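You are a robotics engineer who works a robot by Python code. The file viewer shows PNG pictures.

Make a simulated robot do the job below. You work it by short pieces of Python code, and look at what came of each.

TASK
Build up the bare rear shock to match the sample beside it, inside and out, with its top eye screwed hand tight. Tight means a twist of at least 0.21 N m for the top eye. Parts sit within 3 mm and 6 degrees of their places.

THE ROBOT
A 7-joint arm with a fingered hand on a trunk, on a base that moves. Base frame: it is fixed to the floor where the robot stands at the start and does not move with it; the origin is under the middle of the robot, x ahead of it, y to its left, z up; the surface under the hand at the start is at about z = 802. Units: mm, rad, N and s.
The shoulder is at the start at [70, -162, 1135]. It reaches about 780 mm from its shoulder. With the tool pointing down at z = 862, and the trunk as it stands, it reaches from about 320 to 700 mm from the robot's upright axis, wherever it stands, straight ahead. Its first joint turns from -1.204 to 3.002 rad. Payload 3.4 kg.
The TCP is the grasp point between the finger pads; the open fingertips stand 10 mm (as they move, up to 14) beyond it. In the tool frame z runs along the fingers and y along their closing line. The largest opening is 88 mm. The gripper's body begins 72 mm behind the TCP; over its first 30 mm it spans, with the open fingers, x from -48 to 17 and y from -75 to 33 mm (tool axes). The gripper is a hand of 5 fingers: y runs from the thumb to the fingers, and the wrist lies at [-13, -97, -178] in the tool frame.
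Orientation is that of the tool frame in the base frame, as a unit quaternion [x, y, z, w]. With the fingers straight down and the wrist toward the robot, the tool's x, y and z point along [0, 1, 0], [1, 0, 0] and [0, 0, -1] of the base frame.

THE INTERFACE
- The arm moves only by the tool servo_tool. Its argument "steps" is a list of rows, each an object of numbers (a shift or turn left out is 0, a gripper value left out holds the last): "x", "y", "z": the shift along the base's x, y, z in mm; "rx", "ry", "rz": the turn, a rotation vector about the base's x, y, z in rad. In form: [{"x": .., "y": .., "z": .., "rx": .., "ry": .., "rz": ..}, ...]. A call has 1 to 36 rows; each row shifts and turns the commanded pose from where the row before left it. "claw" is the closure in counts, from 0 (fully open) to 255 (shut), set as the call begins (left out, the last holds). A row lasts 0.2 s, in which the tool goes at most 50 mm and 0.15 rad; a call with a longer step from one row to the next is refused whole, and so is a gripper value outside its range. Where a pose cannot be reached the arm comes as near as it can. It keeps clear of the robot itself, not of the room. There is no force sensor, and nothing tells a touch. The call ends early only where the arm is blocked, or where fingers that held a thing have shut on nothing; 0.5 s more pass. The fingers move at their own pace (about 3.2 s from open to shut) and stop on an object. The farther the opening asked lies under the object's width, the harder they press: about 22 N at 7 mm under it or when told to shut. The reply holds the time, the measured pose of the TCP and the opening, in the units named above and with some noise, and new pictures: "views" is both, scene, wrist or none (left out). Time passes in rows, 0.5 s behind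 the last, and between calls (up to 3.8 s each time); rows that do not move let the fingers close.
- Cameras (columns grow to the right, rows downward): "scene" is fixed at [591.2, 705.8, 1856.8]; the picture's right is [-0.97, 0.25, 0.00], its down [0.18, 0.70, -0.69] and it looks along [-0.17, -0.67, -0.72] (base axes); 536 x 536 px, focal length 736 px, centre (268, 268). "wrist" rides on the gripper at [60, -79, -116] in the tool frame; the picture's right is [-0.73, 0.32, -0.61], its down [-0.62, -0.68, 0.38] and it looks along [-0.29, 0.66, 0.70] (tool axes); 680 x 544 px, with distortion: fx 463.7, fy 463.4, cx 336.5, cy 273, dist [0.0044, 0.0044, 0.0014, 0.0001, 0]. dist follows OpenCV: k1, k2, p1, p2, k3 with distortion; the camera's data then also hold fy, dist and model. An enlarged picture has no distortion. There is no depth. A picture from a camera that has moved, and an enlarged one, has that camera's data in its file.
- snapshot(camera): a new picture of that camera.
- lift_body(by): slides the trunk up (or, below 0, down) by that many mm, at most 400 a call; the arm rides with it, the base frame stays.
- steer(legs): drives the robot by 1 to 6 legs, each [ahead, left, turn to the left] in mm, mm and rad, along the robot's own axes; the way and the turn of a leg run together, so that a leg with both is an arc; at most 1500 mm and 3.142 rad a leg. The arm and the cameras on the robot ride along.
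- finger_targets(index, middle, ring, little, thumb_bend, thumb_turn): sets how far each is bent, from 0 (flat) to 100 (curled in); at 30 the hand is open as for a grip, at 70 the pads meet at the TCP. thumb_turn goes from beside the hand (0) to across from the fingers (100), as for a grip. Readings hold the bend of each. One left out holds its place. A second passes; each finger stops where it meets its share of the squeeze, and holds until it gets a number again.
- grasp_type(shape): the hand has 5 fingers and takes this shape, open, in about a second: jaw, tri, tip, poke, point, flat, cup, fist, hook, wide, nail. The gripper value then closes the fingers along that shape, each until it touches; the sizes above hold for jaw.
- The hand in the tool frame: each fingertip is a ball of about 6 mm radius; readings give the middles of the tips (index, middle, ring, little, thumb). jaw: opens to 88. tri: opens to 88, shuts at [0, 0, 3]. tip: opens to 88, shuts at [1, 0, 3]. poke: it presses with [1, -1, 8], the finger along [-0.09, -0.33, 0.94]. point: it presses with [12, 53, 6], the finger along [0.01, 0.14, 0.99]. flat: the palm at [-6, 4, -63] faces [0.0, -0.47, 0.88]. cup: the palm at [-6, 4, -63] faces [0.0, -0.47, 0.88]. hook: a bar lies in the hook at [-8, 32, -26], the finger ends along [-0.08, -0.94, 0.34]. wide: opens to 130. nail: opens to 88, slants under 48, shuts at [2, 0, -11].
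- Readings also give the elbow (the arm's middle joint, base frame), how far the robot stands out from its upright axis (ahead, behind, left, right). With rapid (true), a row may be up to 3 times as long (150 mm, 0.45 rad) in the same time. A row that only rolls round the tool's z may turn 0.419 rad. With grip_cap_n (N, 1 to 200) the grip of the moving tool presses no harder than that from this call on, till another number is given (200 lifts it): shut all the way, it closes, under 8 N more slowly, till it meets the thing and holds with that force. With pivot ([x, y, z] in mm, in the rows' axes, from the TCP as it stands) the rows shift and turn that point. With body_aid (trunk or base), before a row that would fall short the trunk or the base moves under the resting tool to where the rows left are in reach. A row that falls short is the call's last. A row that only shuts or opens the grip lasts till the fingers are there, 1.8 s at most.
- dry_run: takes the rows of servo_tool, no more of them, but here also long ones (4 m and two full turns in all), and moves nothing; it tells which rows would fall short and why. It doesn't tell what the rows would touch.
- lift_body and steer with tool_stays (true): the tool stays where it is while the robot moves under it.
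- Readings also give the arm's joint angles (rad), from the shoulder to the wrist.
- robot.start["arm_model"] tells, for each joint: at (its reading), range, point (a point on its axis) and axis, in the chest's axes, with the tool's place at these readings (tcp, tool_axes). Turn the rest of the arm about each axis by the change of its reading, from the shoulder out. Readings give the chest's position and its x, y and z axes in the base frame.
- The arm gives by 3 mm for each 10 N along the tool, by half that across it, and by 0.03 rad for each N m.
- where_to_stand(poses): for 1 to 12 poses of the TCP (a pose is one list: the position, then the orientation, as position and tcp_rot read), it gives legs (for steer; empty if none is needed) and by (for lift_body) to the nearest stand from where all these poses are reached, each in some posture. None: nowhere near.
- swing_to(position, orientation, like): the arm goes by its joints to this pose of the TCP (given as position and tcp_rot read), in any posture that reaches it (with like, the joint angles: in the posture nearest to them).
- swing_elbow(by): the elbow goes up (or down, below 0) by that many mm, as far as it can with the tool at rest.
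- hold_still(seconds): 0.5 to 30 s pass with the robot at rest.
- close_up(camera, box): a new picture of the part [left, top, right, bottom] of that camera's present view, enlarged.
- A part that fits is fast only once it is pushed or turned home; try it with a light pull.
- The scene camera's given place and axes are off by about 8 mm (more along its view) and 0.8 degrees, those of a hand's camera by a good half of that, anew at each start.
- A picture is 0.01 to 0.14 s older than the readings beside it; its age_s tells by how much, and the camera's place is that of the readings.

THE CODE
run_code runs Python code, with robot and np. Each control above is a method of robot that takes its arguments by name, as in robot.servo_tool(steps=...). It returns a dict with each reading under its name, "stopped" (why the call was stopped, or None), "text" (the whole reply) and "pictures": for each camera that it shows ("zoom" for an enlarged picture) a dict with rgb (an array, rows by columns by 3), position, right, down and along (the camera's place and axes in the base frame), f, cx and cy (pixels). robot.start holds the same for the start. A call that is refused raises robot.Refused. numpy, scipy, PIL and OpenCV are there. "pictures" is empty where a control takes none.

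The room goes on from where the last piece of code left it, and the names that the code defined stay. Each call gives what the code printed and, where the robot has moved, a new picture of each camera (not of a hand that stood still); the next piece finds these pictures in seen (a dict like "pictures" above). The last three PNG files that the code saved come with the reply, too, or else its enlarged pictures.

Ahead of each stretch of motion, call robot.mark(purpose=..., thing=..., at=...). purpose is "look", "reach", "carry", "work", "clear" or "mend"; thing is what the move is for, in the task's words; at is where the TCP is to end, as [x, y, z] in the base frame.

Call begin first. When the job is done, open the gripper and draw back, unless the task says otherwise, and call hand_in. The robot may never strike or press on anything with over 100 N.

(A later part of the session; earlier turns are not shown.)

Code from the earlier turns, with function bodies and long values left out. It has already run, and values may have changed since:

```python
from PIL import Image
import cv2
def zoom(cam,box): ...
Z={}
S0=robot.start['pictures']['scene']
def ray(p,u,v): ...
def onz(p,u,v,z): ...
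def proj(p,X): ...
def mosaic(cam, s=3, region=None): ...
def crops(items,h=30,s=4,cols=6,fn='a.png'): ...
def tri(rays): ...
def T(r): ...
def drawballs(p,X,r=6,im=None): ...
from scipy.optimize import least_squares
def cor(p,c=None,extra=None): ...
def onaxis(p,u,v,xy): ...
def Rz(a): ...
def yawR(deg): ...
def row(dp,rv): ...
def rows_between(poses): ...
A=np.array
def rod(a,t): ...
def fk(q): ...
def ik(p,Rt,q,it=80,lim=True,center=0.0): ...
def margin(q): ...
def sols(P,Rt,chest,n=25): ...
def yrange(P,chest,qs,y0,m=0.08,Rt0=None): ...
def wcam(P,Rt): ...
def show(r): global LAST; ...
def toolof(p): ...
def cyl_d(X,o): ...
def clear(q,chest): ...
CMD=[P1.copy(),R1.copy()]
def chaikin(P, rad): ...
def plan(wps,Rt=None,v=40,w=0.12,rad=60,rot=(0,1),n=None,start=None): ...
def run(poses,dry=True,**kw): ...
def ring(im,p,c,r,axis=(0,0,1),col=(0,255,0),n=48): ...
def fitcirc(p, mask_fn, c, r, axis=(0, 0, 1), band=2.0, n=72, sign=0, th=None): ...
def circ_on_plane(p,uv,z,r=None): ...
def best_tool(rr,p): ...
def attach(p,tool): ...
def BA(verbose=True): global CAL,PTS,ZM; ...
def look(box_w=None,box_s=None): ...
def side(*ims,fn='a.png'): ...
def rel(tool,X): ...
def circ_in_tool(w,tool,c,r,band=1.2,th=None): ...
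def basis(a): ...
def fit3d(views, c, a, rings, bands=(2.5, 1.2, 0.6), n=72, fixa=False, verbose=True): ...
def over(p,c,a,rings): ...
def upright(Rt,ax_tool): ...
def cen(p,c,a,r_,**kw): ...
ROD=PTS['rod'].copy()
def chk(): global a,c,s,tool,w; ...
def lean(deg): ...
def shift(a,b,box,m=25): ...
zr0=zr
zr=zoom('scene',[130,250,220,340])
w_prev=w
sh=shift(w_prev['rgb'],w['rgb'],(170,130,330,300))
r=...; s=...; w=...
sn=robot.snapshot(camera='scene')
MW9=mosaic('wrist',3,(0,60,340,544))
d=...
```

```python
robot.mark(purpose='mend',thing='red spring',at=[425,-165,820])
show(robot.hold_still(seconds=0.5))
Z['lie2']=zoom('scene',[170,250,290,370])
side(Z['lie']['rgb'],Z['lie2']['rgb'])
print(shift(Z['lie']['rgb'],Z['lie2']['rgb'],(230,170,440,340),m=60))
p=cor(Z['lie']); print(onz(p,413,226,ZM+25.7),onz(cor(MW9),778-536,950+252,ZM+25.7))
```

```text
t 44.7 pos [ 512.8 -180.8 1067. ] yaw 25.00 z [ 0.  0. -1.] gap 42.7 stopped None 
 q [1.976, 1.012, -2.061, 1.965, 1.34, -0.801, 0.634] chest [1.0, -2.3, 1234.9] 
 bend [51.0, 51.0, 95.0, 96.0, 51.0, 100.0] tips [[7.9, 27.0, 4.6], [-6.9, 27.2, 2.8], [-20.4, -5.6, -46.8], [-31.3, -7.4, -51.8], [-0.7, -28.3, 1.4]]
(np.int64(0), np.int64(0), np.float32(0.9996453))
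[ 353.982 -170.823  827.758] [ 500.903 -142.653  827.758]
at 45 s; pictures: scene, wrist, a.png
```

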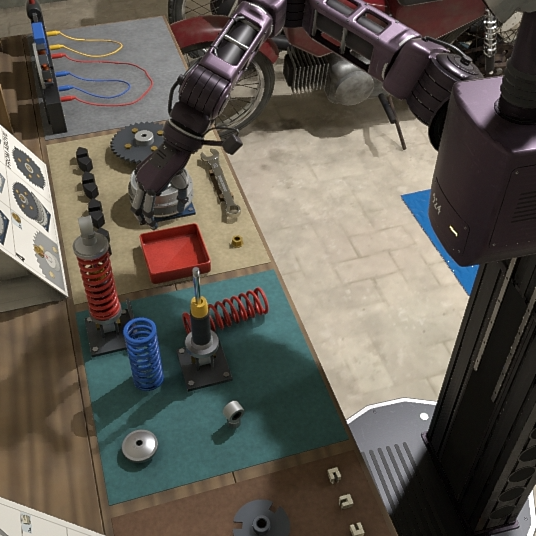

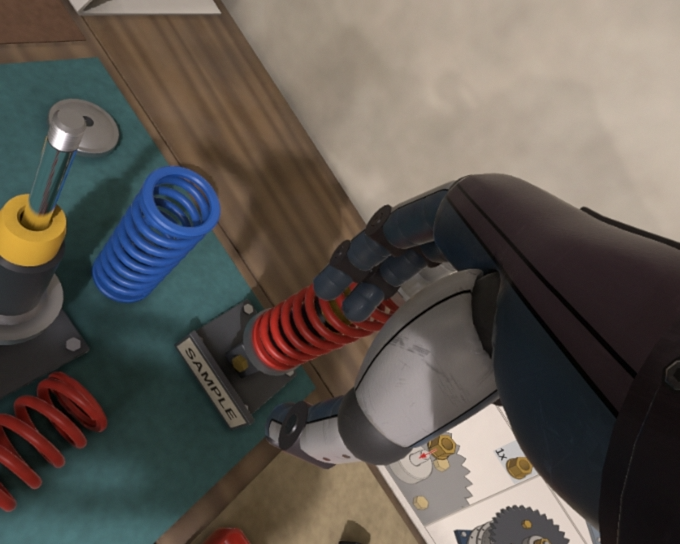

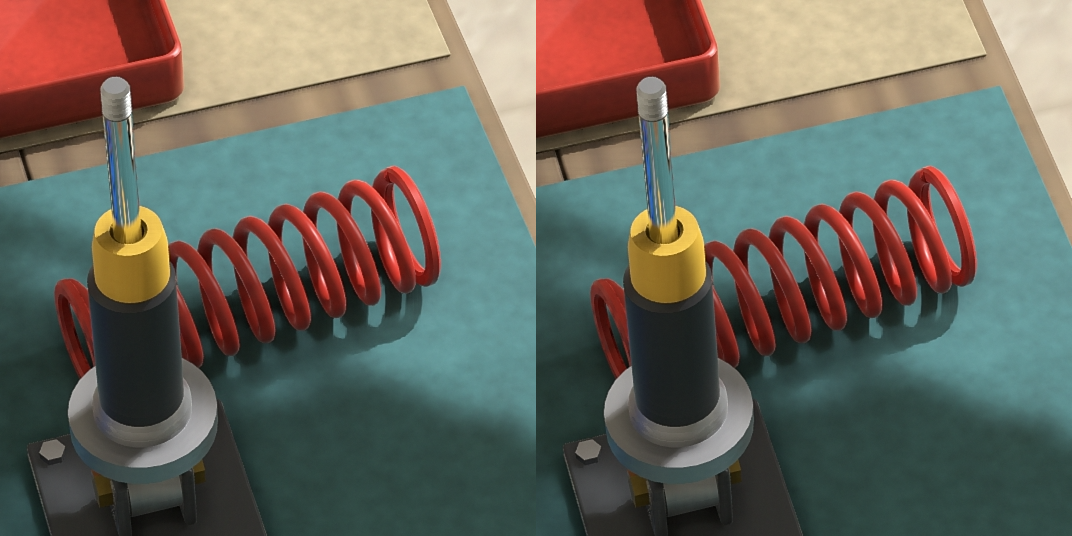

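```python
OBST={'rod':(ROD[:2],5,1049),'body':(ROD[:2],15.5,975),'seat':(ROD[:2],28,873),'blue':((582.5,-66),26,936),'samp':((635,-180),29,1085),'eye':((459.5,55.3),19,851),'hub':((489,-510),70,885),'hubpin':((489,-510),8,950),'tray':((490,-325),75,836)}
def handpts(gap=88):
    g=gap/2+6; P=[]
    for xt,xp,zt in((5,12,3),(-9,-7,3),(-23,-24,0),(-36,-40,-14)):
        pip=A([xp,28+0.5*g,-26+(zt-3)*0.6]); mcp=A([xp,28,-60])
        P+=[(*q,7.5) for q in np.linspace([xt,g,zt],pip,4)]+[(*q,8.5) for q in np.linspace(pip,mcp,4)]
    for x in(5,-14,-33): P+=[(*q,16) for q in np.linspace([x,20,-68],[x,-35,-105],5)]
    P+=[(*q,rr) for q,rr in zip(np.linspace([0,-g,2],[0,-25,-72],6),(7,9,10,13,15,14))]
    P+=[(61,-85,-125,22),(30,-70,-120,12)]+[(*q,rr) for q,rr in zip(np.linspace([-13,-50,-116],[-13,-97,-178],4),(34,34,42,46))]
    return A(P)
def gaps(X,rad):
    out={}
    for k,(c,r_,top) in OBST.items():
        dr=np.maximum(np.linalg.norm(X[:,:2]-A(c),axis=1)-r_,0); dz=np.maximum(X[:,2]-top,0); out[k]=(np.hypot(dr,dz)-rad).min()
    m=X[:,0]+rad>280
    out['table']=(X[m,2]-rad[m]).min()-ZM
    return out
def check(poses,gap=88,held=None,q=None,chest=None,every=False):
    q=A(LAST['joint angles']) if q is None else q; chest=A(LAST['chest position']) if chest is None else chest
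    H=handpts(gap); worst={}; mm=9
    if held is not None: H=np.vstack([H,held])
    for i,(p_,R_) in enumerate(poses):
        q,e=ik(p_-chest,R_,q,it=25,center=0.15); P=fk(q)[2]+chest
        F=np.vstack([np.linspace(P[3],P[4],3),np.linspace(P[4],P[5],6)])
        g=gaps(np.vstack([H[:,:3]@R_.T+p_,F]),np.r_[H[:,3],np.full(len(F),42.)]); mm=min(mm,margin(q).min())
        for k,v in g.items():
            if v<worst.get(k,(1e9,))[0]: worst[k]=(round(float(v)),i)
        if every or e>1e-3: print(i,p_.round(),q.round(2),'e %.4f'%e,P[3].round(),min(g,key=g.get),round(min(g.values())))
    print(worst,'joint margin %.2f'%mm); return q
wv=attach(zoom('wrist',[0,340,200,500]),best_tool(LAST,seen['wrist']))
E1=A([354,-170.8,ZM+25.7]);E2=A([501,-142.5,ZM+25.7]); ax=(E2-E1)/np.linalg.norm(E2-E1); print(np.linalg.norm(E2-E1),np.degrees(np.arctan2(ax[1],ax[0])))
ims=[]
for p in(cor(Z['lie2']),cor(wv)):
    im=p['rgb'].copy()
    for t in(0,1): ring(im,p,E1+(E2-E1)*t,25,ax)
    ims.append(im)
side(*ims)
G=E1+ax*64; G[2]=814; Rg=yawR(100.9); print(G)
ps=plan([[G[0],G[1],1040],[G[0],G[1],872]],Rg,v=35,w=0.14,rad=70,rot=(0,.8))
q=check(ps+[(G,Rg)],gap=80,every=True); print(robot.dry_run(steps=rows_between([tuple(CMD)]+ps+[(G,Rg)]))['text'])
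def sideR(az):
    z=A([np.cos(np.radians(az)),np.sin(np.radians(az)),0]); x=A([0,0,1.]); return np.stack([x,np.cross(z,x),z],1)
held=A([(x,0,-20,27) for x in np.linspace(-80,58,12)])
for az in(50,67,85):
    print('az',az)
    p2=plan([G+[0,0,60]],v=30,start=(G,Rg)); p2+=plan([G+[0,0,200]],sideR(az),v=40,w=0.3,start=p2[-1]); p2+=plan([[G[0],G[1],1160],[485,-55,1160]],v=60,start=p2[-1])
    q2=check(p2,gap=40,held=held,q=q); print(q2)
    p3=plan([[485,-55,958]],v=100,start=p2[-1]); print(check(p3,gap=40,q=q2))
    print(robot.dry_run(steps=rows_between([tuple(CMD)]+ps[3::4]+[(G,Rg)]+p2+p3[-1:]))['text'].split('\n')[0])
```

```text
149.69933199583758 10.897091738142532
[ 416.846 -158.701  814.   ]
0 [ 505. -179. 1066.] [ 1.93  1.05 -2.    1.98  1.36 -0.81  0.56] e 0.0000 [ 240. -416. 1287.] samp 33
1 [ 492. -176. 1062.] [ 1.89  1.08 -1.96  2.01  1.4  -0.81  0.44] e 0.0000 [ 233. -422. 1278.] samp 42
2 [ 473. -172. 1056.] [ 1.85  1.13 -1.93  2.05  1.48 -0.79  0.26] e 0.0000 [ 224. -429. 1270.] rod 58
3 [ 455. -167. 1047.] [ 1.81  1.16 -1.9   2.08  1.56 -0.78  0.07] e 0.0000 [ 218. -434. 1262.] rod 45
4 [ 439. -164. 1034.] [ 1.75  1.18 -1.88  2.09  1.64 -0.77 -0.12] e 0.0000 [ 214. -436. 1253.] rod 42
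5 [ 427. -161. 1017.] [ 1.69  1.18 -1.86  2.08  1.72 -0.76 -0.33] e 0.0000 [ 214. -436. 1244.] rod 44
6 [ 420. -159.  997.] [ 1.62  1.16 -1.85  2.04  1.81 -0.77 -0.55] e 0.0000 [ 219. -434. 1235.] rod 42
7 [ 417. -159.  977.] [ 1.54  1.13 -1.83  1.97  1.9  -0.79 -0.77] e 0.0000 [ 228. -429. 1224.] body 36
8 [ 417. -159.  956.] [ 1.48  1.08 -1.81  1.89  1.98 -0.84 -0.99] e 0.0000 [ 239. -421. 1213.] body 28
9 [ 417. -159.  935.] [ 1.42  1.03 -1.8   1.81  2.04 -0.89 -1.18] e 0.0000 [ 250. -412. 1202.] body 25
10 [ 417. -159.  914.] [ 1.37  0.99 -1.8   1.74  2.06 -0.91 -1.31] e 0.0000 [ 259. -404. 1192.] body 27
11 [ 417. -159.  893.] [ 1.33  0.97 -1.81  1.7   2.06 -0.88 -1.35] e 0.0000 [ 261. -400. 1181.] body 27
12 [ 417. -159.  879.] [ 1.29  0.95 -1.81  1.67  2.06 -0.87 -1.37] e 0.0000 [ 263. -397. 1174.] body 27
13 [ 417. -159.  872.] [ 1.27  0.94 -1.8   1.65  2.05 -0.86 -1.39] e 0.0000 [ 263. -396. 1170.] seat 24
14 [ 417. -159.  814.] [ 1.13  0.87 -1.78  1.5   2.07 -0.81 -1.52] e 0.0000 [ 269. -379. 1136.] table 1
{'rod': (35, 8), 'body': (25, 9), 'seat': (14, 14), 'blue': (106, 14), 'samp': (33, 0), 'eye': (129, 14), 'hub': (174, 14), 'hubpin': (196, 14), 'tray': (55, 14), 'table': (1, 14)} joint margin 0.42
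every row is in reach
fingertips at the last pose, as now bent (base frame): [[404.0, -133.0, 810.0], [419.0, -130.0, 811.0], [439.0, -158.0, 861.0], [449.0, -158.0, 866.0], [423.0, -185.0, 812.0]]
az 50
15 [ 417. -158. 1113.] [-0.21  1.16 -0.33  2.51  2.53  0.78 -0.09] e 0.1097 [  70. -442. 1102.] rod 100
16 [ 431. -137. 1153.] [ 0.21  1.22 -0.61  2.51  2.73  0.97 -0.16] e 0.2321 [ 119. -446. 1121.] rod 78
17 [ 458.  -96. 1160.] [ 0.56  1.02 -0.88  2.51  2.82  1.12 -0.29] e 0.1217 [ 182. -413. 1092.] rod 35
18 [ 476.  -69. 1160.] [ 0.7   0.9  -1.01  2.51  2.82  1.19 -0.31] e 0.0025 [ 219. -388. 1084.] rod 11
{'rod': (5, 19), 'body': (32, 0), 'seat': (20, 0), 'blue': (64, 1), 'samp': (82, 3), 'eye': (142, 0), 'hub': (123, 6), 'hubpin': (147, 5), 'tray': (57, 7), 'table': (31, 0)} joint margin 0.00
[ 0.758  0.843 -1.061  2.476  2.815  1.219 -0.317]
{'rod': (5, 3), 'body': (-6, 2), 'seat': (38, 3), 'blue': (44, 3), 'samp': (119, 1), 'eye': (123, 3), 'hub': (252, 0), 'hubpin': (274, 0), 'tray': (144, 3), 'table': (97, 3)} joint margin 0.09
[ 0.247  0.689 -1.017  1.952  2.045  0.792  0.129]
would fall short: row 20, 21, 22, 23, 24 (row 20: joint 4 at its end (1 is at the shoulder); short by 22.0 mm and 0.0 rad; another posture of the arm reaches the last pose; with body_aid the robot looks for a place from which the rows are in reach)
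az 67
{'rod': (4, 19), 'body': (32, 0), 'seat': (20, 0), 'blue': (64, 1), 'samp': (82, 4), 'eye': (142, 0), 'hub': (119, 7), 'hubpin': (137, 6), 'tray': (59, 7), 'table': (31, 0)} joint margin 0.04
[ 1.265  1.091 -1.601  2.37   2.716  0.781  0.155]
{'rod': (8, 3), 'body': (-3, 2), 'seat': (39, 3), 'blue': (40, 3), 'samp': (110, 3), 'eye': (126, 3), 'hub': (217, 3), 'hubpin': (249, 2), 'tray': (132, 3), 'table': (97, 3)} joint margin 0.19
[ 0.729  0.882 -1.58   1.867  1.87   0.753  0.661]
every row is in reach
az 85
{'rod': (4, 18), 'body': (32, 0), 'seat': (20, 0), 'blue': (64, 1), 'samp': (82, 4), 'eye': (142, 0), 'hub': (112, 7), 'hubpin': (130, 6), 'tray': (62, 6), 'table': (31, 0)} joint margin 0.25
[ 1.275  1.144 -1.556  2.164  2.279  0.244  0.633]
{'rod': (12, 1), 'body': (2, 3), 'seat': (40, 3), 'blue': (28, 3), 'samp': (102, 3), 'eye': (127, 3), 'hub': (190, 3), 'hubpin': (228, 3), 'tray': (89, 3), 'table': (97, 3)} joint margin 0.40
[ 0.683  0.898 -1.394  1.686  1.044  0.445  1.475]
every row is in reach
at 45 s; pictures: scene, wrist, a.png
```

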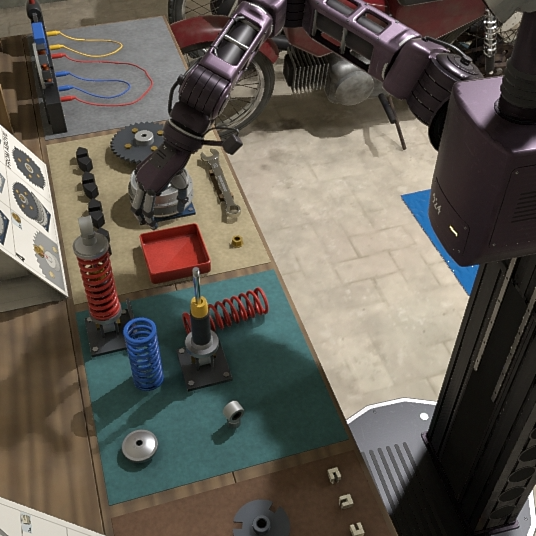

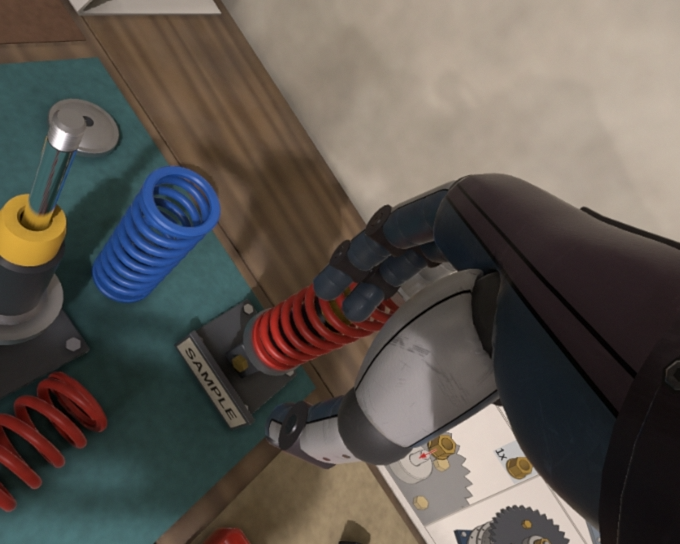

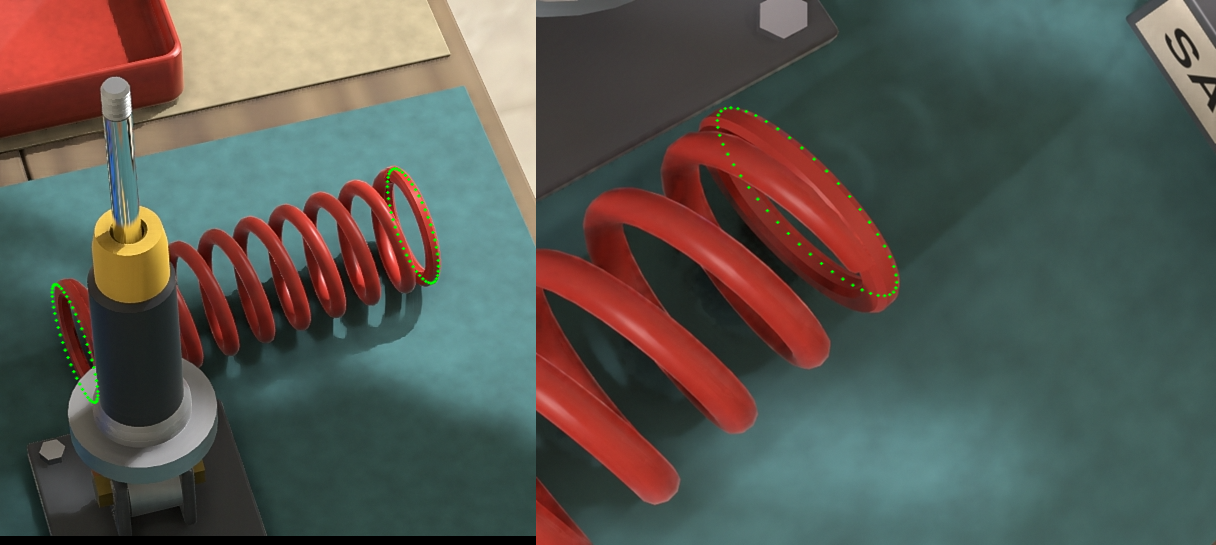

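```python
robot.mark(purpose='mend',thing='red spring',at=G.tolist())
show(robot.grasp_type(shape='jaw'))
ps=plan([[G[0],G[1],1040],[G[0],G[1],868]],Rg,v=35,w=0.14,rad=70,rot=(0,.8))
r=run(ps,claw=40)
w,s,tool=look([0,200,430,544],[170,240,290,360]); X=A(LAST['fingertips'])@tool[1].T+tool[0]
def spr(p,E1,E2,im=None):
    im=p['rgb'].copy() if im is None else im
    for t in(0,1): ring(im,p,E1+(E2-E1)*t,25,E2-E1)
    return im
side(spr(w,E1,E2),spr(s,E1,E2,drawballs(s,X))); print(rel(tool,E1),rel(tool,E2))
```

```text
t 45.6 pos [ 512.8 -180.8 1067.1] yaw 25.00 z [ 0.  0. -1.] gap 81.9 stopped None 
 q [1.976, 1.012, -2.061, 1.965, 1.34, -0.801, 0.632] chest [1.0, -2.3, 1234.9] 
 bend [33.0, 31.0, 36.0, 43.0, 34.0, 97.0] tips [[4.9, 45.3, 4.6], [-9.1, 48.5, 3.0], [-23.7, 44.0, 0.7], [-37.1, 39.5, -11.5], [0.3, -50.1, 1.2]]
t 48.9 pos [ 416.8 -157.7  867.7] yaw 100.91 z [-0.004 -0.    -1.   ] gap 74.6 stopped None 
 q [1.367, 0.911, -1.958, 1.639, 2.152, -0.792, -1.443] chest [2.0, -2.2, 1237.2] 
 bend [36.0, 36.0, 36.0, 38.0, 37.0, 98.0] tips [[5.0, 43.7, 4.5], [-8.6, 42.9, 2.8], [-23.2, 43.2, 0.0], [-35.8, 41.9, -12.8], [0.2, -43.2, 3.1]]
 rows 14 err [-0.046  1.001 -0.3  ] [-0.38   3.984  0.137] elbow [274.8, -390.7, 1183.3]
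[64.286 -0.765 40.266] [-85.412  -0.696  39.578]
at 49 s; pictures: scene, wrist, a.png
```

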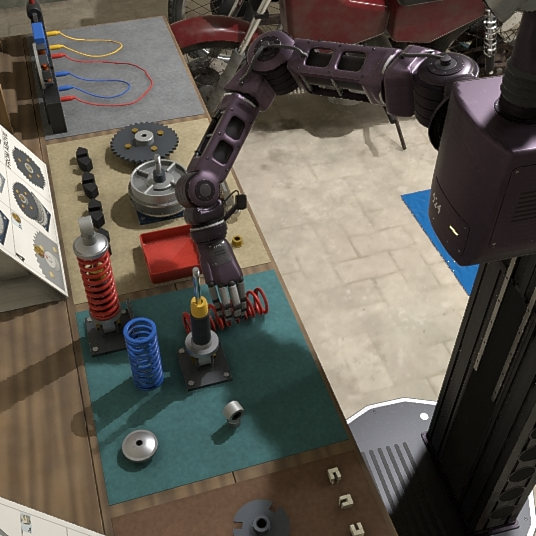

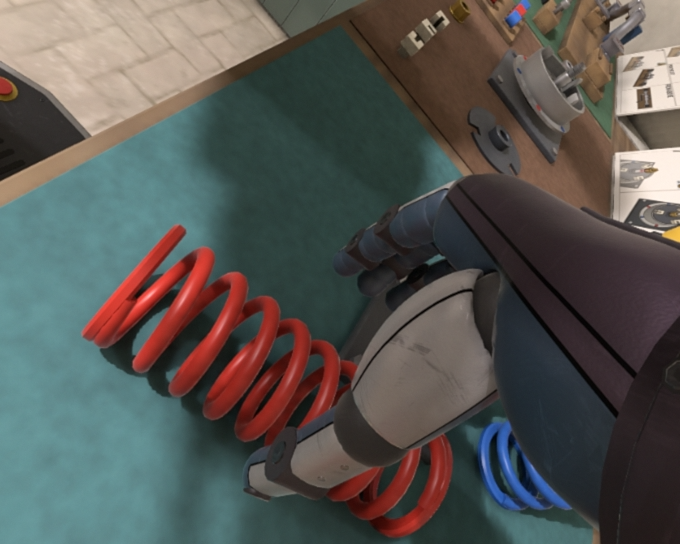

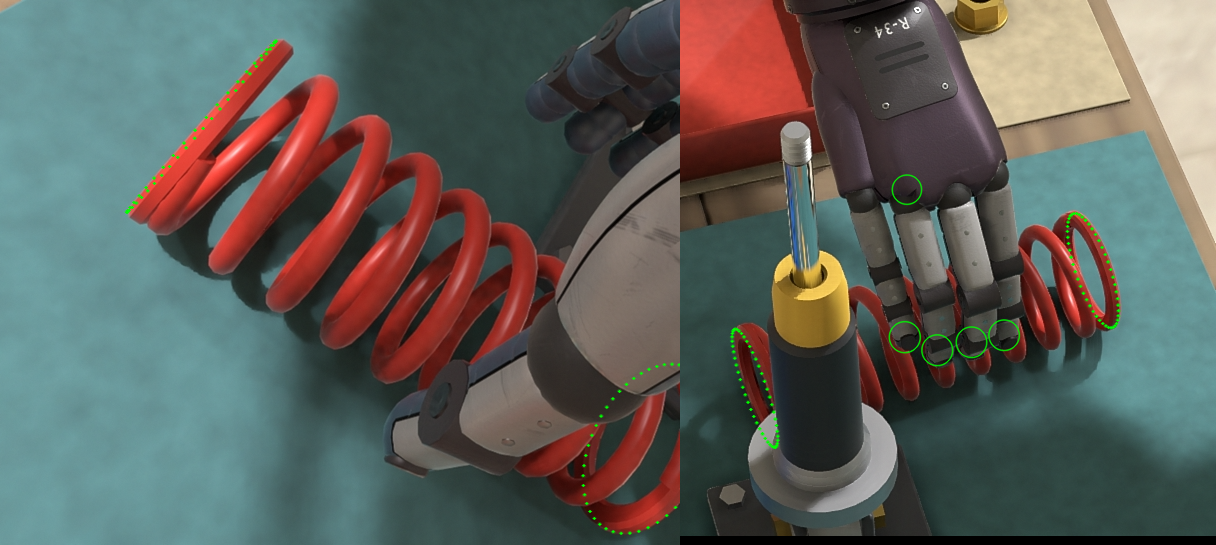

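```python
r=run(plan([[G[0],G[1]-0.3,814.5]],v=16))
r=run([tuple(CMD)]*2,dry=False,claw=165,grip_cap_n=7.8)
w,s,tool=look([100,100,655,544],[170,250,290,370]); X=A(LAST['fingertips'])@tool[1].T+tool[0]
side(spr(w,E1,E2),spr(s,E1,E2)); print(rel(tool,E1),rel(tool,E2))
```

```text
t 50.4 pos [ 418.2 -156.7  814. ] yaw 101.02 z [-0.004 -0.    -1.   ] gap 74.6 stopped None 
 q [1.243, 0.836, -1.957, 1.494, 2.199, -0.74, -1.573] chest [1.3, -1.6, 1234.1] 
 bend [36.0, 36.0, 36.0, 38.0, 37.0, 98.0] tips [[5.0, 43.7, 4.5], [-8.6, 42.9, 2.8], [-23.2, 43.2, 0.0], [-35.8, 41.9, -12.8], [0.2, -43.2, 3.1]]
 rows 6 err [ 1.354  2.301 -0.5  ] [-0.38   3.983  2.128] elbow [276.8, -372.4, 1152.0]
t 53.0 pos [ 418.1 -156.6  813.9] yaw 100.91 z [-0.004 -0.    -1.   ] gap 31.1 stopped None 
 q [1.243, 0.836, -1.957, 1.496, 2.197, -0.74, -1.569] chest [1.6, -1.8, 1234.1] 
 bend [56.0, 56.0, 55.0, 59.0, 55.0, 100.0] tips [[4.7, 20.8, 4.5], [-9.2, 21.2, 3.0], [-23.2, 23.5, 0.1], [-35.2, 20.4, -10.9], [0.2, -23.0, 1.2]]
 rows 2 err [ 1.254  2.401 -0.6  ] [-0.38   3.984  0.137] elbow [276.8, -372.4, 1152.0]
[ 66.043  -1.325 -13.407] [-83.654  -1.364 -14.161]
at 53 s; pictures: scene, wrist, a.png
```

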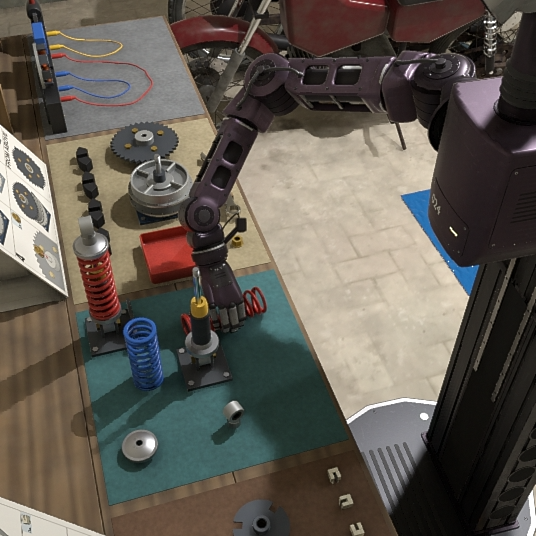

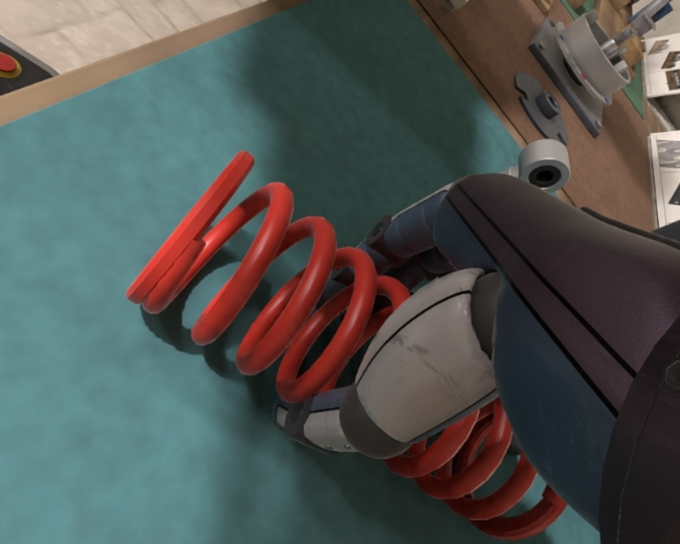

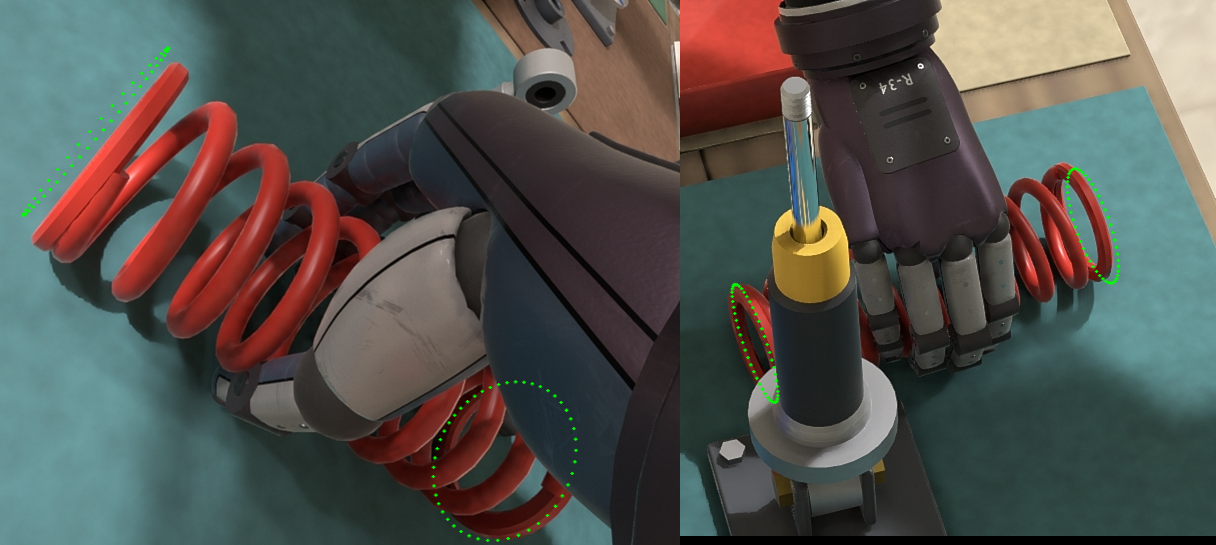

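```python
r=run([tuple(CMD)],dry=False,claw=240,grip_cap_n=14)
w,s,tool=look([100,100,655,544],[170,250,290,370]); X=A(LAST['fingertips'])@tool[1].T+tool[0]
side(spr(w,E1,E2),spr(s,E1,E2)); print(LAST['text'])
```

```text
t 53.7 pos [ 418.1 -156.5  813.9] yaw 101.02 z [-0.004 -0.    -1.   ] gap 30.1 stopped None 
 q [1.243, 0.836, -1.957, 1.496, 2.197, -0.74, -1.571] chest [1.5, -1.8, 1234.2] 
 bend [56.0, 56.0, 55.0, 57.0, 56.0, 100.0] tips [[4.7, 20.8, 4.5], [-9.2, 21.2, 3.0], [-23.2, 23.5, 0.1], [-36.3, 22.6, -10.4], [-0.3, -19.6, 2.1]]
 rows 1 err [ 1.254  2.501 -0.6  ] [-0.38   3.983  2.128] elbow [276.8, -372.4, 1152.0]
clock: 53.7
position: [418.1, -156.5, 813.9]
tcp_rot: [-0.096, 0.995, 0.0, -0.002]
finger_gap: 30.1
shape: jaw
bend: [56.0, 56.0, 55.0, 57.0, 56.0, 100.0]
fingertips: [[4.7, 20.8, 4.5], [-9.2, 21.2, 3.0], [-23.2, 23.5, 0.1], [-36.3, 22.6, -10.4], [-0.3, -19.6, 2.1]]
joint angles: [1.243, 0.836, -1.957, 1.496, 2.197, -0.74, -1.571]
elbow: [276.8, -372.4, 1152.0]
joints allow a turn about the tool's z of: [0.698, -2.443]
trunk travel left (down, up): [-722.0, 218.0]
robot x, y, heading: [-3.6, -3.0, -0.003]
stands out: [496.0, 261.0, 261.0, 448.0]
chest position: [1.5, -1.8, 1234.2]
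chest axes: [[1.0, 0.0, -0.0011], [0.0, 1.0, 0.0019], [0.0011, -0.0019, 1.0]]
at 54 s; pictures: scene, wrist, a.png
```

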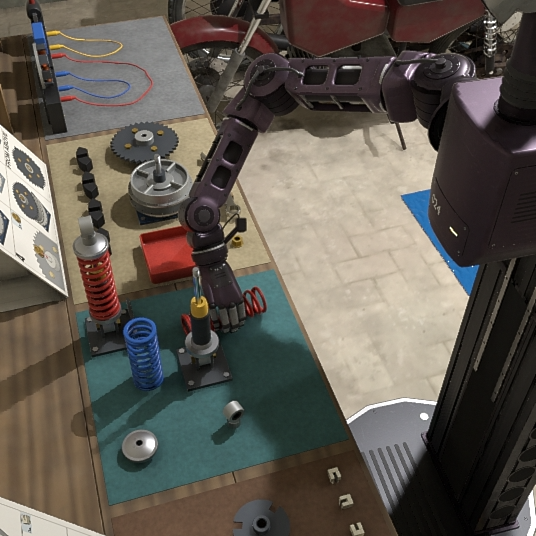

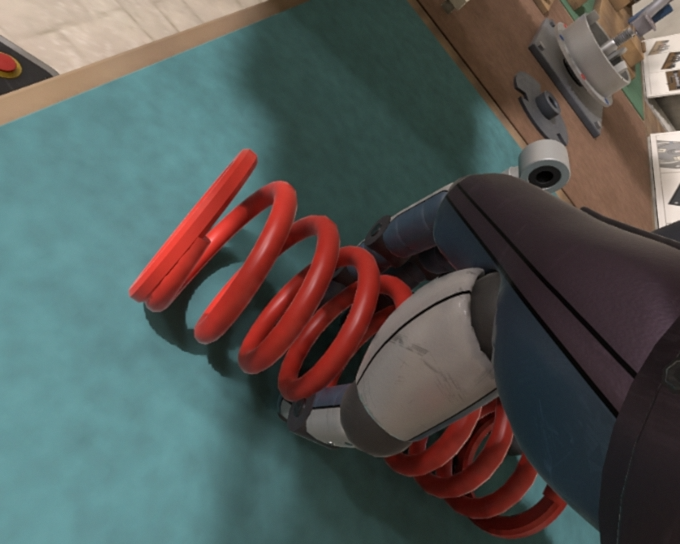

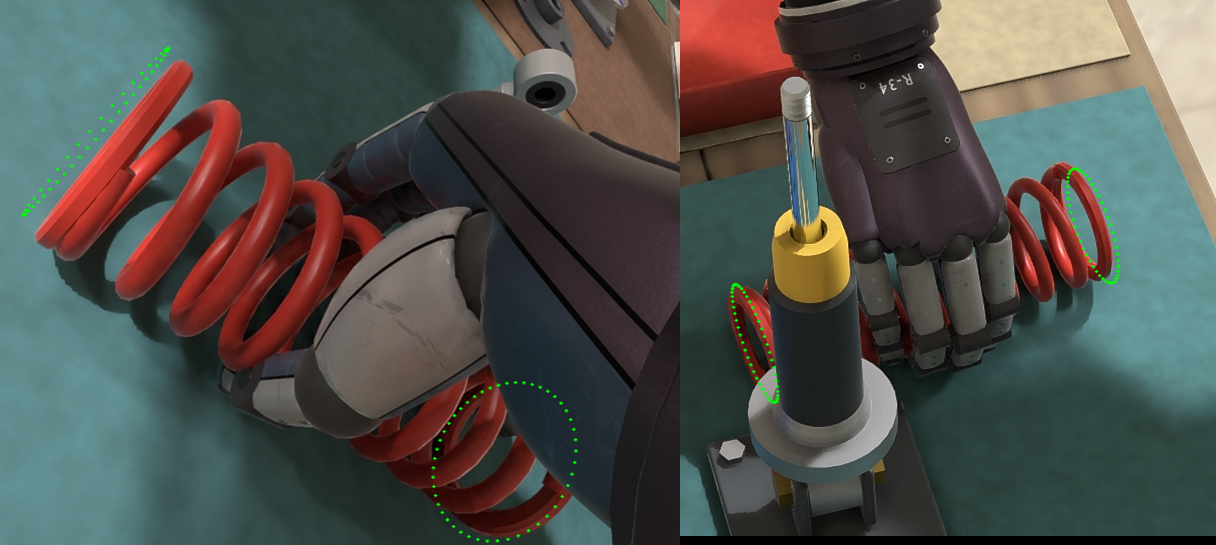

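```python
robot.mark(purpose='carry',thing='red spring',at=[489,-55,960])
w_prev=w
r=run([tuple(CMD)]*2+plan([CMD[0]+[0,0,30]],v=9),claw=255,grip_cap_n=200)
w,s,tool=look([100,100,655,544],[170,240,290,360])
print(shift(w_prev['rgb'],w['rgb'],(40,60,330,370)),shift(w_prev['rgb'],w['rgb'],(400,440,560,515)))
side(w['rgb'],s['rgb'])
```

```text
t 55.9 pos [ 418.1 -159.   843.7] yaw 100.91 z [-0.004  0.002 -1.   ] gap 16.9 stopped None 
 q [1.312, 0.885, -1.955, 1.583, 2.166, -0.77, -1.494] chest [1.5, -1.9, 1234.1] 
 bend [67.0, 66.0, 62.0, 59.0, 65.0, 100.0] tips [[4.4, 10.6, 1.9], [-8.4, 12.1, 2.3], [-22.5, 15.7, -1.3], [-35.8, 20.2, -9.5], [0.8, -0.2, -3.9]]
 rows 8 err [ 1.254  0.001 -0.8  ] [1.612 4.174 0.137] elbow [277.6, -384.3, 1166.8]
(np.int64(3), np.int64(-25), np.float32(0.36423686)) (np.int64(-25), np.int64(5), np.float32(0.3311115))
at 56 s; pictures: scene, wrist, a.png
```

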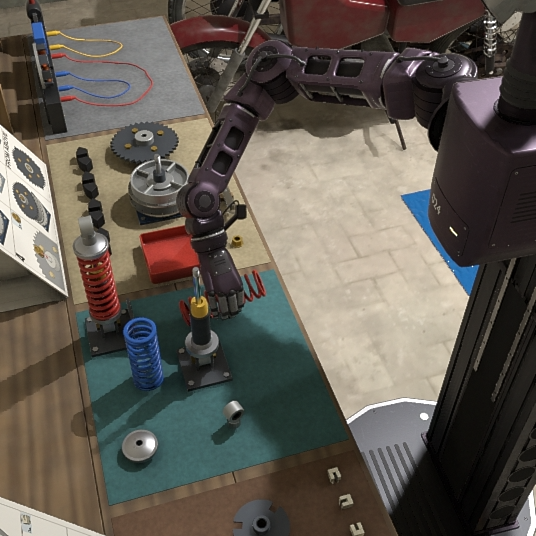

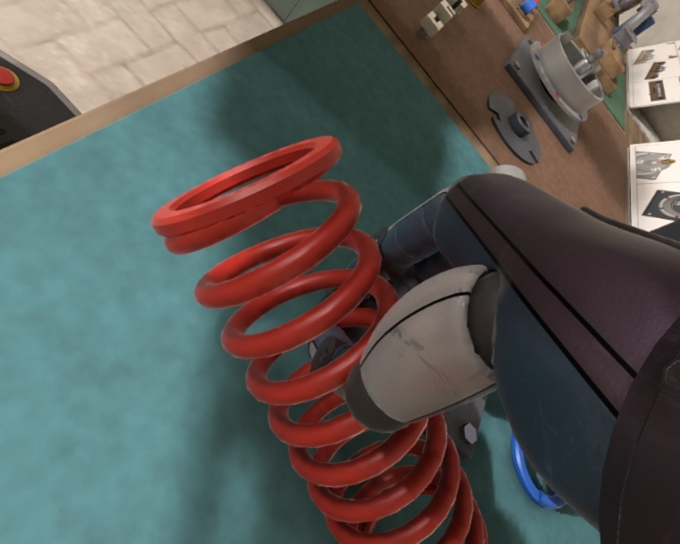

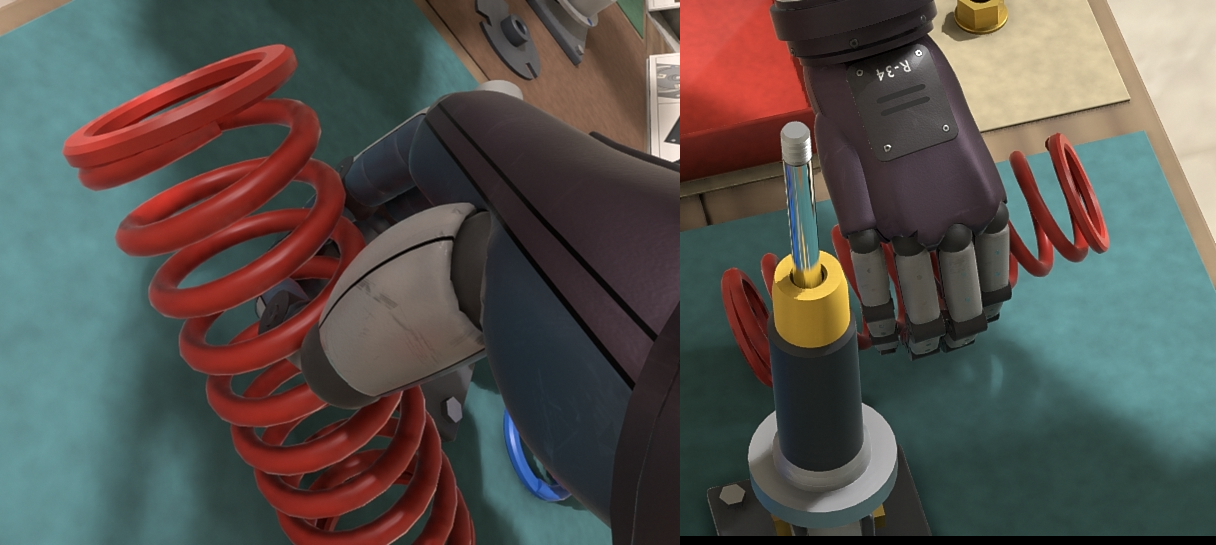

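```python
e1=tri([ray(w,180,101),ray(s,1084-680,192)]); print(e1)
o,d=ray(s,748-680,327); 
ts=np.linspace(1200,1500,3000); L=np.linalg.norm(o+ts[:,None]*d-e1[0],axis=1); idx=np.where(np.diff(np.sign(L-149.5))!=0)[0]; print([o+ts[i]*d for i in idx],L.min())
def fitring(views,c,a,rings,bands=(2.5,1.2,0.6)):
    c=A(c,float);a=A(a,float)/np.linalg.norm(a)
    for band in bands:
        D=[]
        for p in views:
            g=cv2.GaussianBlur(p['rgb'].astype(np.float32),(0,0),0.8)
            for h,r_ in rings:
                _,u,v=basis(a); t=np.linspace(0,2*np.pi,90,endpoint=False); 
                P=proj(p,c+a*h+r_*(np.cos(t)[:,None]*u+np.sin(t)[:,None]*v)); tg=np.roll(P,-1,0)-np.roll(P,1,0); nn=np.stack([-tg[:,1],tg[:,0]],1); nn/=np.linalg.norm(nn,axis=1)[:,None]
                sc=p['f']/np.linalg.norm(c-p['position']); off=np.linspace(-band,band,41)*sc
                Q=(P[:,None]+off[None,:,None]*nn[:,None]).astype(np.float32); val=cv2.remap(g,Q[...,0]-.5,Q[...,1]-.5,cv2.INTER_LINEAR)
                k=np.linalg.norm(np.gradient(val,axis=1),axis=2).argmax(1); D.append((p,h,r_,t,Q[np.arange(90),k],nn,sc))
        _,u0,v0=basis(a)
        def res(x):
            aa,u,v=basis(a+x[3]*u0+x[4]*v0)
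            return np.concatenate([((proj(p,x[:3]+aa*h+r_*(np.cos(t)[:,None]*u+np.sin(t)[:,None]*v))-Q)*nn).sum(1)/sc for p,h,r_,t,Q,nn,sc in D])
        so=least_squares(res,[*c,0,0],loss='cauchy',f_scale=max(.08,band/8)); c=so.x[:3]; a=basis(a+so.x[3]*u0+so.x[4]*v0)[0]
    print('ring',c,a,np.median(np.abs(so.fun))); return c,a
# axis from the two image planes
n1=np.cross(ray(w,180,101)[1],ray(w,368,500)[1]); n2=np.cross(ray(s,1084-680,192)[1],ray(s,748-680,327)[1]); a=np.cross(n1,n2); a/=np.linalg.norm(a); a*=-np.sign(a[0]); print(a)
c=e1[0]; print('E1',c,'E2',c-150*a,'tool',rel(tool,c),rel(tool,c-150*a))
X=A(LAST['fingertips'])@tool[1].T+tool[0]
for x in X: print('tip s %.1f r %.1f'%(-(x-c)@a,np.linalg.norm(np.cross(x-c,a))))
side(drawballs(w,X,im=spr(w,c,c-150*a)),spr(s,c,c-150*a))
zz=zoom('wrist',[240,280,440,440]); Image.fromarray(cv2.resize(zz['rgb'],None,fx=1.6,fy=1.6,interpolation=cv2.INTER_CUBIC)).save('b.png')
```

```text
(array([ 360.147, -167.796,  880.081]), [1.35, 1.35])
[array([ 502.927, -123.976,  887.218]), array([ 497.674, -179.366,  822.655])] 143.30121303341934
[-0.933  0.052  0.356]
E1 [ 360.147 -167.796  880.081] E2 [ 500.111 -175.546  826.695] tool [ 58.309   1.699 -36.209] [-77.876 -32.556  16.52 ]
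tip s 60.3 r 28.3
tip s 71.7 r 29.9
tip s 82.4 r 33.9
tip s 90.6 r 41.3
tip s 64.0 r 16.1
at 56 s; pictures: a.png, b.png
```

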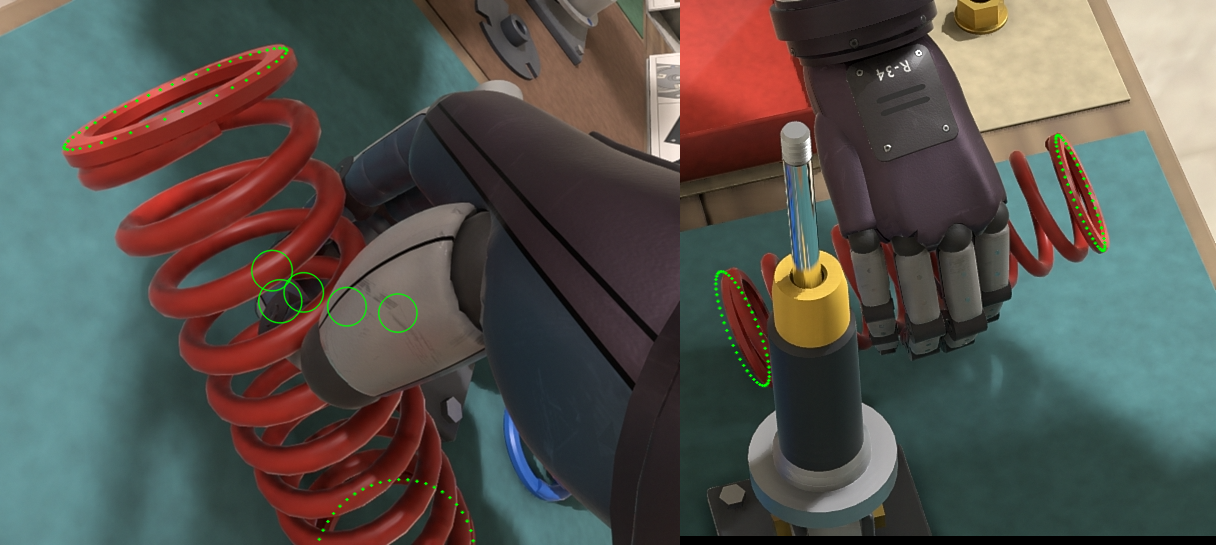

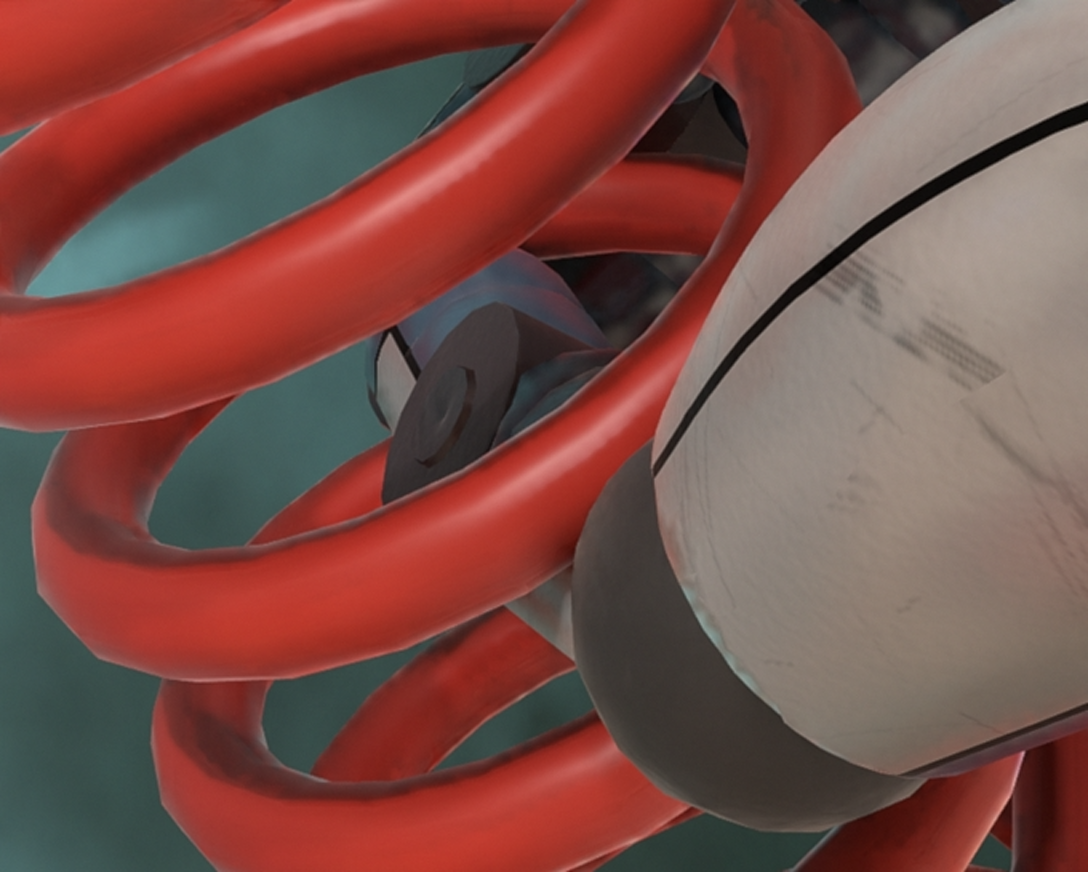

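```python
robot.mark(purpose='mend',thing='red spring',at=[G[0],G[1],815])
r=run(plan([CMD[0]-[0,0,29]],v=10))
w0,s0,tool=look([100,100,655,544],[170,240,290,360])
r=run([tuple(CMD)],dry=False,claw=150)
w,s,tool=look([100,100,655,544],[170,240,290,360])
side(w0['rgb'],s0['rgb'],fn='b.png'); side(w['rgb'],s['rgb'])
```

```text
t 57.2 pos [ 416.5 -160.2  819. ] yaw 100.21 z [ 0.018  0.002 -1.   ] gap 5.3 stopped None 
 q [1.239, 0.862, -1.936, 1.531, 2.157, -0.726, -1.541] chest [-2.3, -3.6, 1233.7] 
 bend [70.0, 70.0, 66.0, 65.0, 68.0, 100.0] tips [[3.6, 7.1, 2.5], [-8.4, 6.3, 2.0], [-22.9, 11.1, -1.6], [-36.0, 12.2, -10.4], [-5.3, -0.4, -1.5]]
 rows 4 err [-0.346 -1.199  3.5  ] [  1.71  -17.919 -11.999] elbow [274.0, -378.2, 1151.2]
t 58.6 pos [ 418.1 -158.6  816.9] yaw 101.02 z [ 0.008  0.005 -1.   ] gap 39.8 stopped None 
 q [1.229, 0.85, -1.925, 1.508, 2.173, -0.747, -1.564] chest [2.1, -2.0, 1234.9] 
 bend [53.0, 54.0, 54.0, 54.0, 50.0, 100.0] tips [[5.2, 24.6, 3.3], [-9.5, 24.5, 2.4], [-22.2, 23.1, 1.0], [-35.9, 25.9, -10.6], [-4.0, -27.4, 2.1]]
 rows 1 err [1.254 0.401 1.4  ] [ 4.744 -7.587  2.128] elbow [281.0, -374.7, 1150.4]
at 59 s; pictures: scene, wrist, b.png, a.png
```

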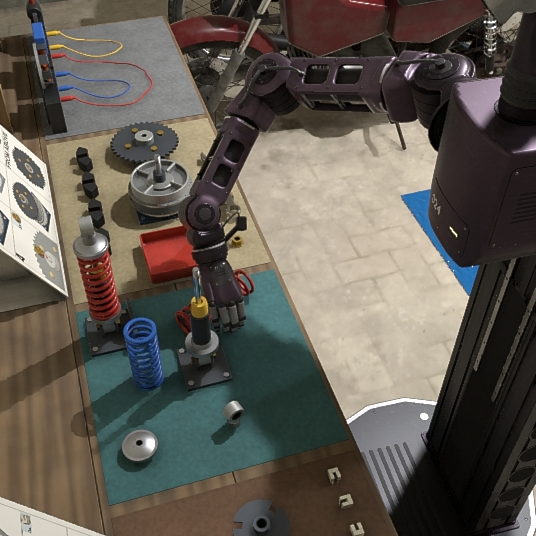

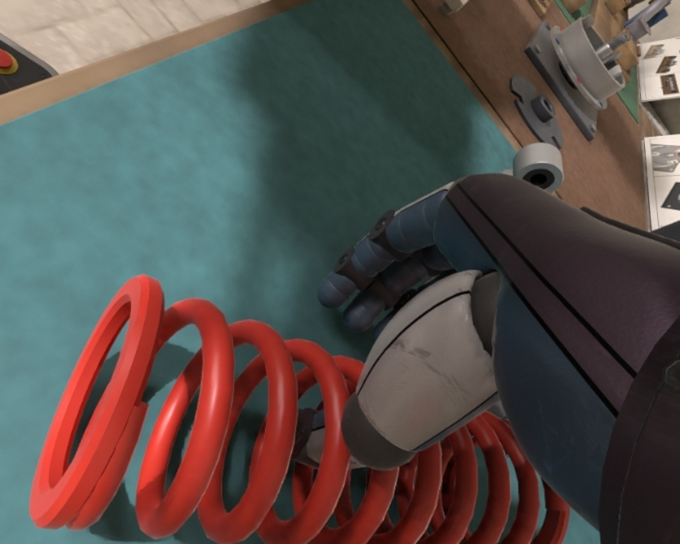

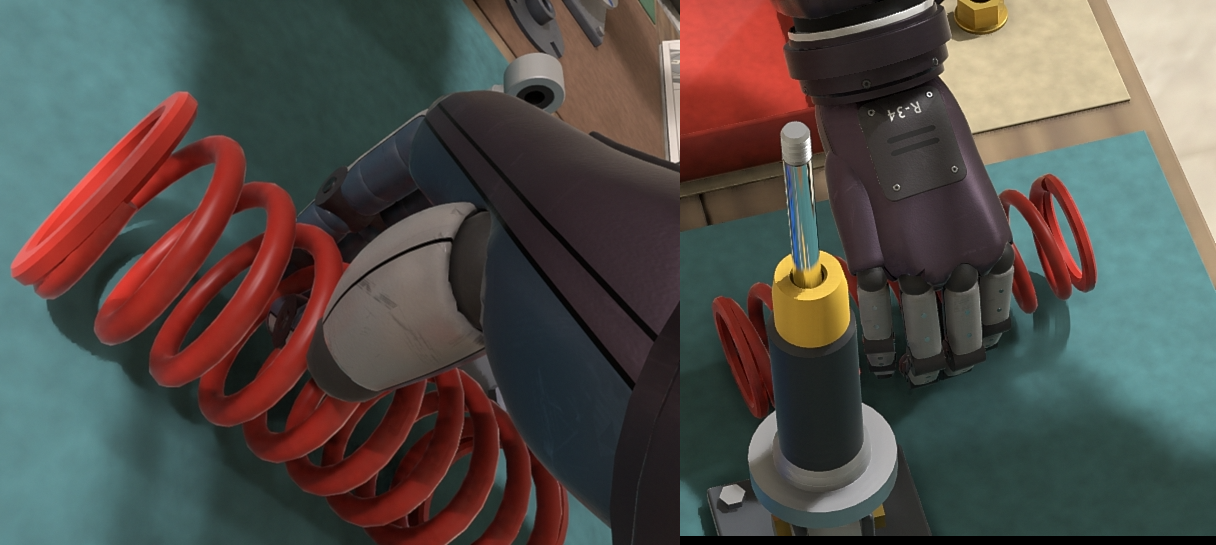

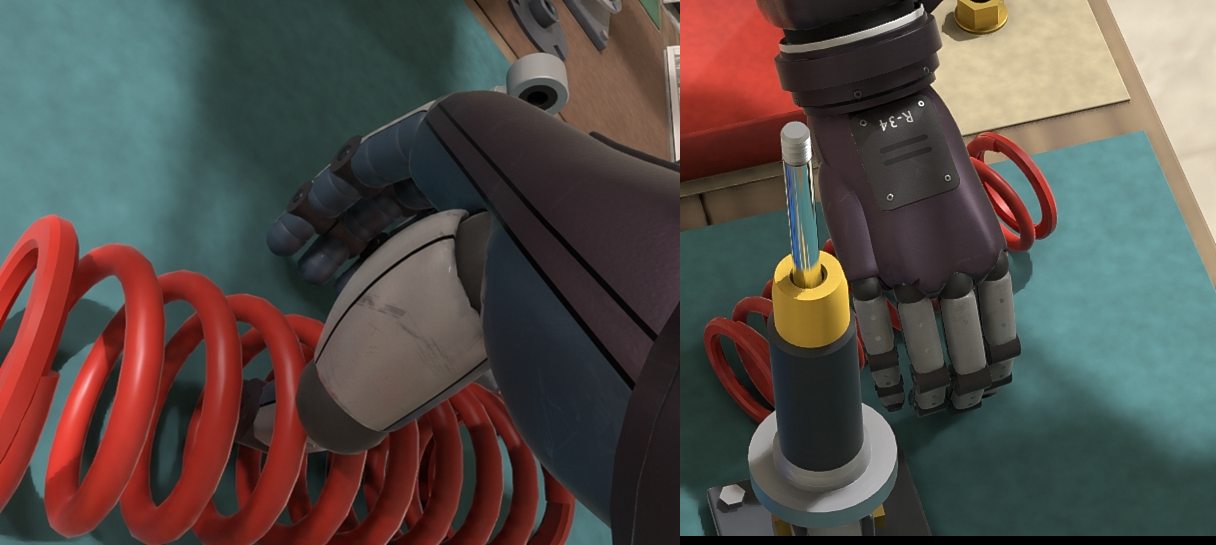

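```python
def lying(s,uv1,uv2):
    a_,b_=onz(s,*uv1,ZM+25.7),onz(s,*uv2,ZM+25.7); d=b_-a_; print('E1',a_,'E2',b_,'L %.1f dir %.1f'%(np.linalg.norm(d),np.degrees(np.arctan2(d[1],d[0])))); return a_,b_
e1,e2=lying(s,(1019-680,180),(742-680,371)); print(rel(tool,e1),rel(tool,e2))
X=A(LAST['fingertips'])@tool[1].T+tool[0]; a=(e2-e1)/np.linalg.norm(e2-e1); print('thumb s,r',(X[4]-e1)@a,np.linalg.norm(np.cross(X[4]-e1,a)))
wf0=seen['wrist']
r=run(plan([CMD[0]+CMD[1]@A([0,-4,-13.])],v=5))
wf=robot.snapshot(camera='wrist')['pictures']['wrist']; s0=s
w,s,tool=look([200,330,467,544],[170,240,290,360])
side(wf0['rgb'],wf['rgb'],fn='b.png'); side(s0['rgb'],s['rgb'],w['rgb'])
```

```text
E1 [ 371.958 -228.273  827.758] E2 [ 504.49  -152.615  827.758] L 152.6 dir 29.7
[ 58.896 -59.82  -12.15 ] [-85.668 -10.949 -10.782]
thumb s,r 70.09121810194789 17.24225812201615
t 59.9 pos [ 418.5 -160.8  827.4] yaw 100.91 z [ 0.001  0.006 -1.   ] gap 37.5 stopped None 
 q [1.267, 0.866, -1.946, 1.529, 2.187, -0.759, -1.553] chest [1.3, -2.9, 1236.4] 
 bend [53.0, 54.0, 54.0, 54.0, 54.0, 96.0] tips [[5.2, 24.6, 3.3], [-9.5, 24.5, 2.4], [-22.2, 23.1, 1.0], [-35.9, 25.9, -10.6], [5.5, -23.6, 2.5]]
 rows 4 err [ 0.898  2.129 -1.1  ] [ 6.166 -1.422  0.137] elbow [275.8, -378.6, 1157.7]
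at 60 s; pictures: scene, wrist, b.png, a.png
```

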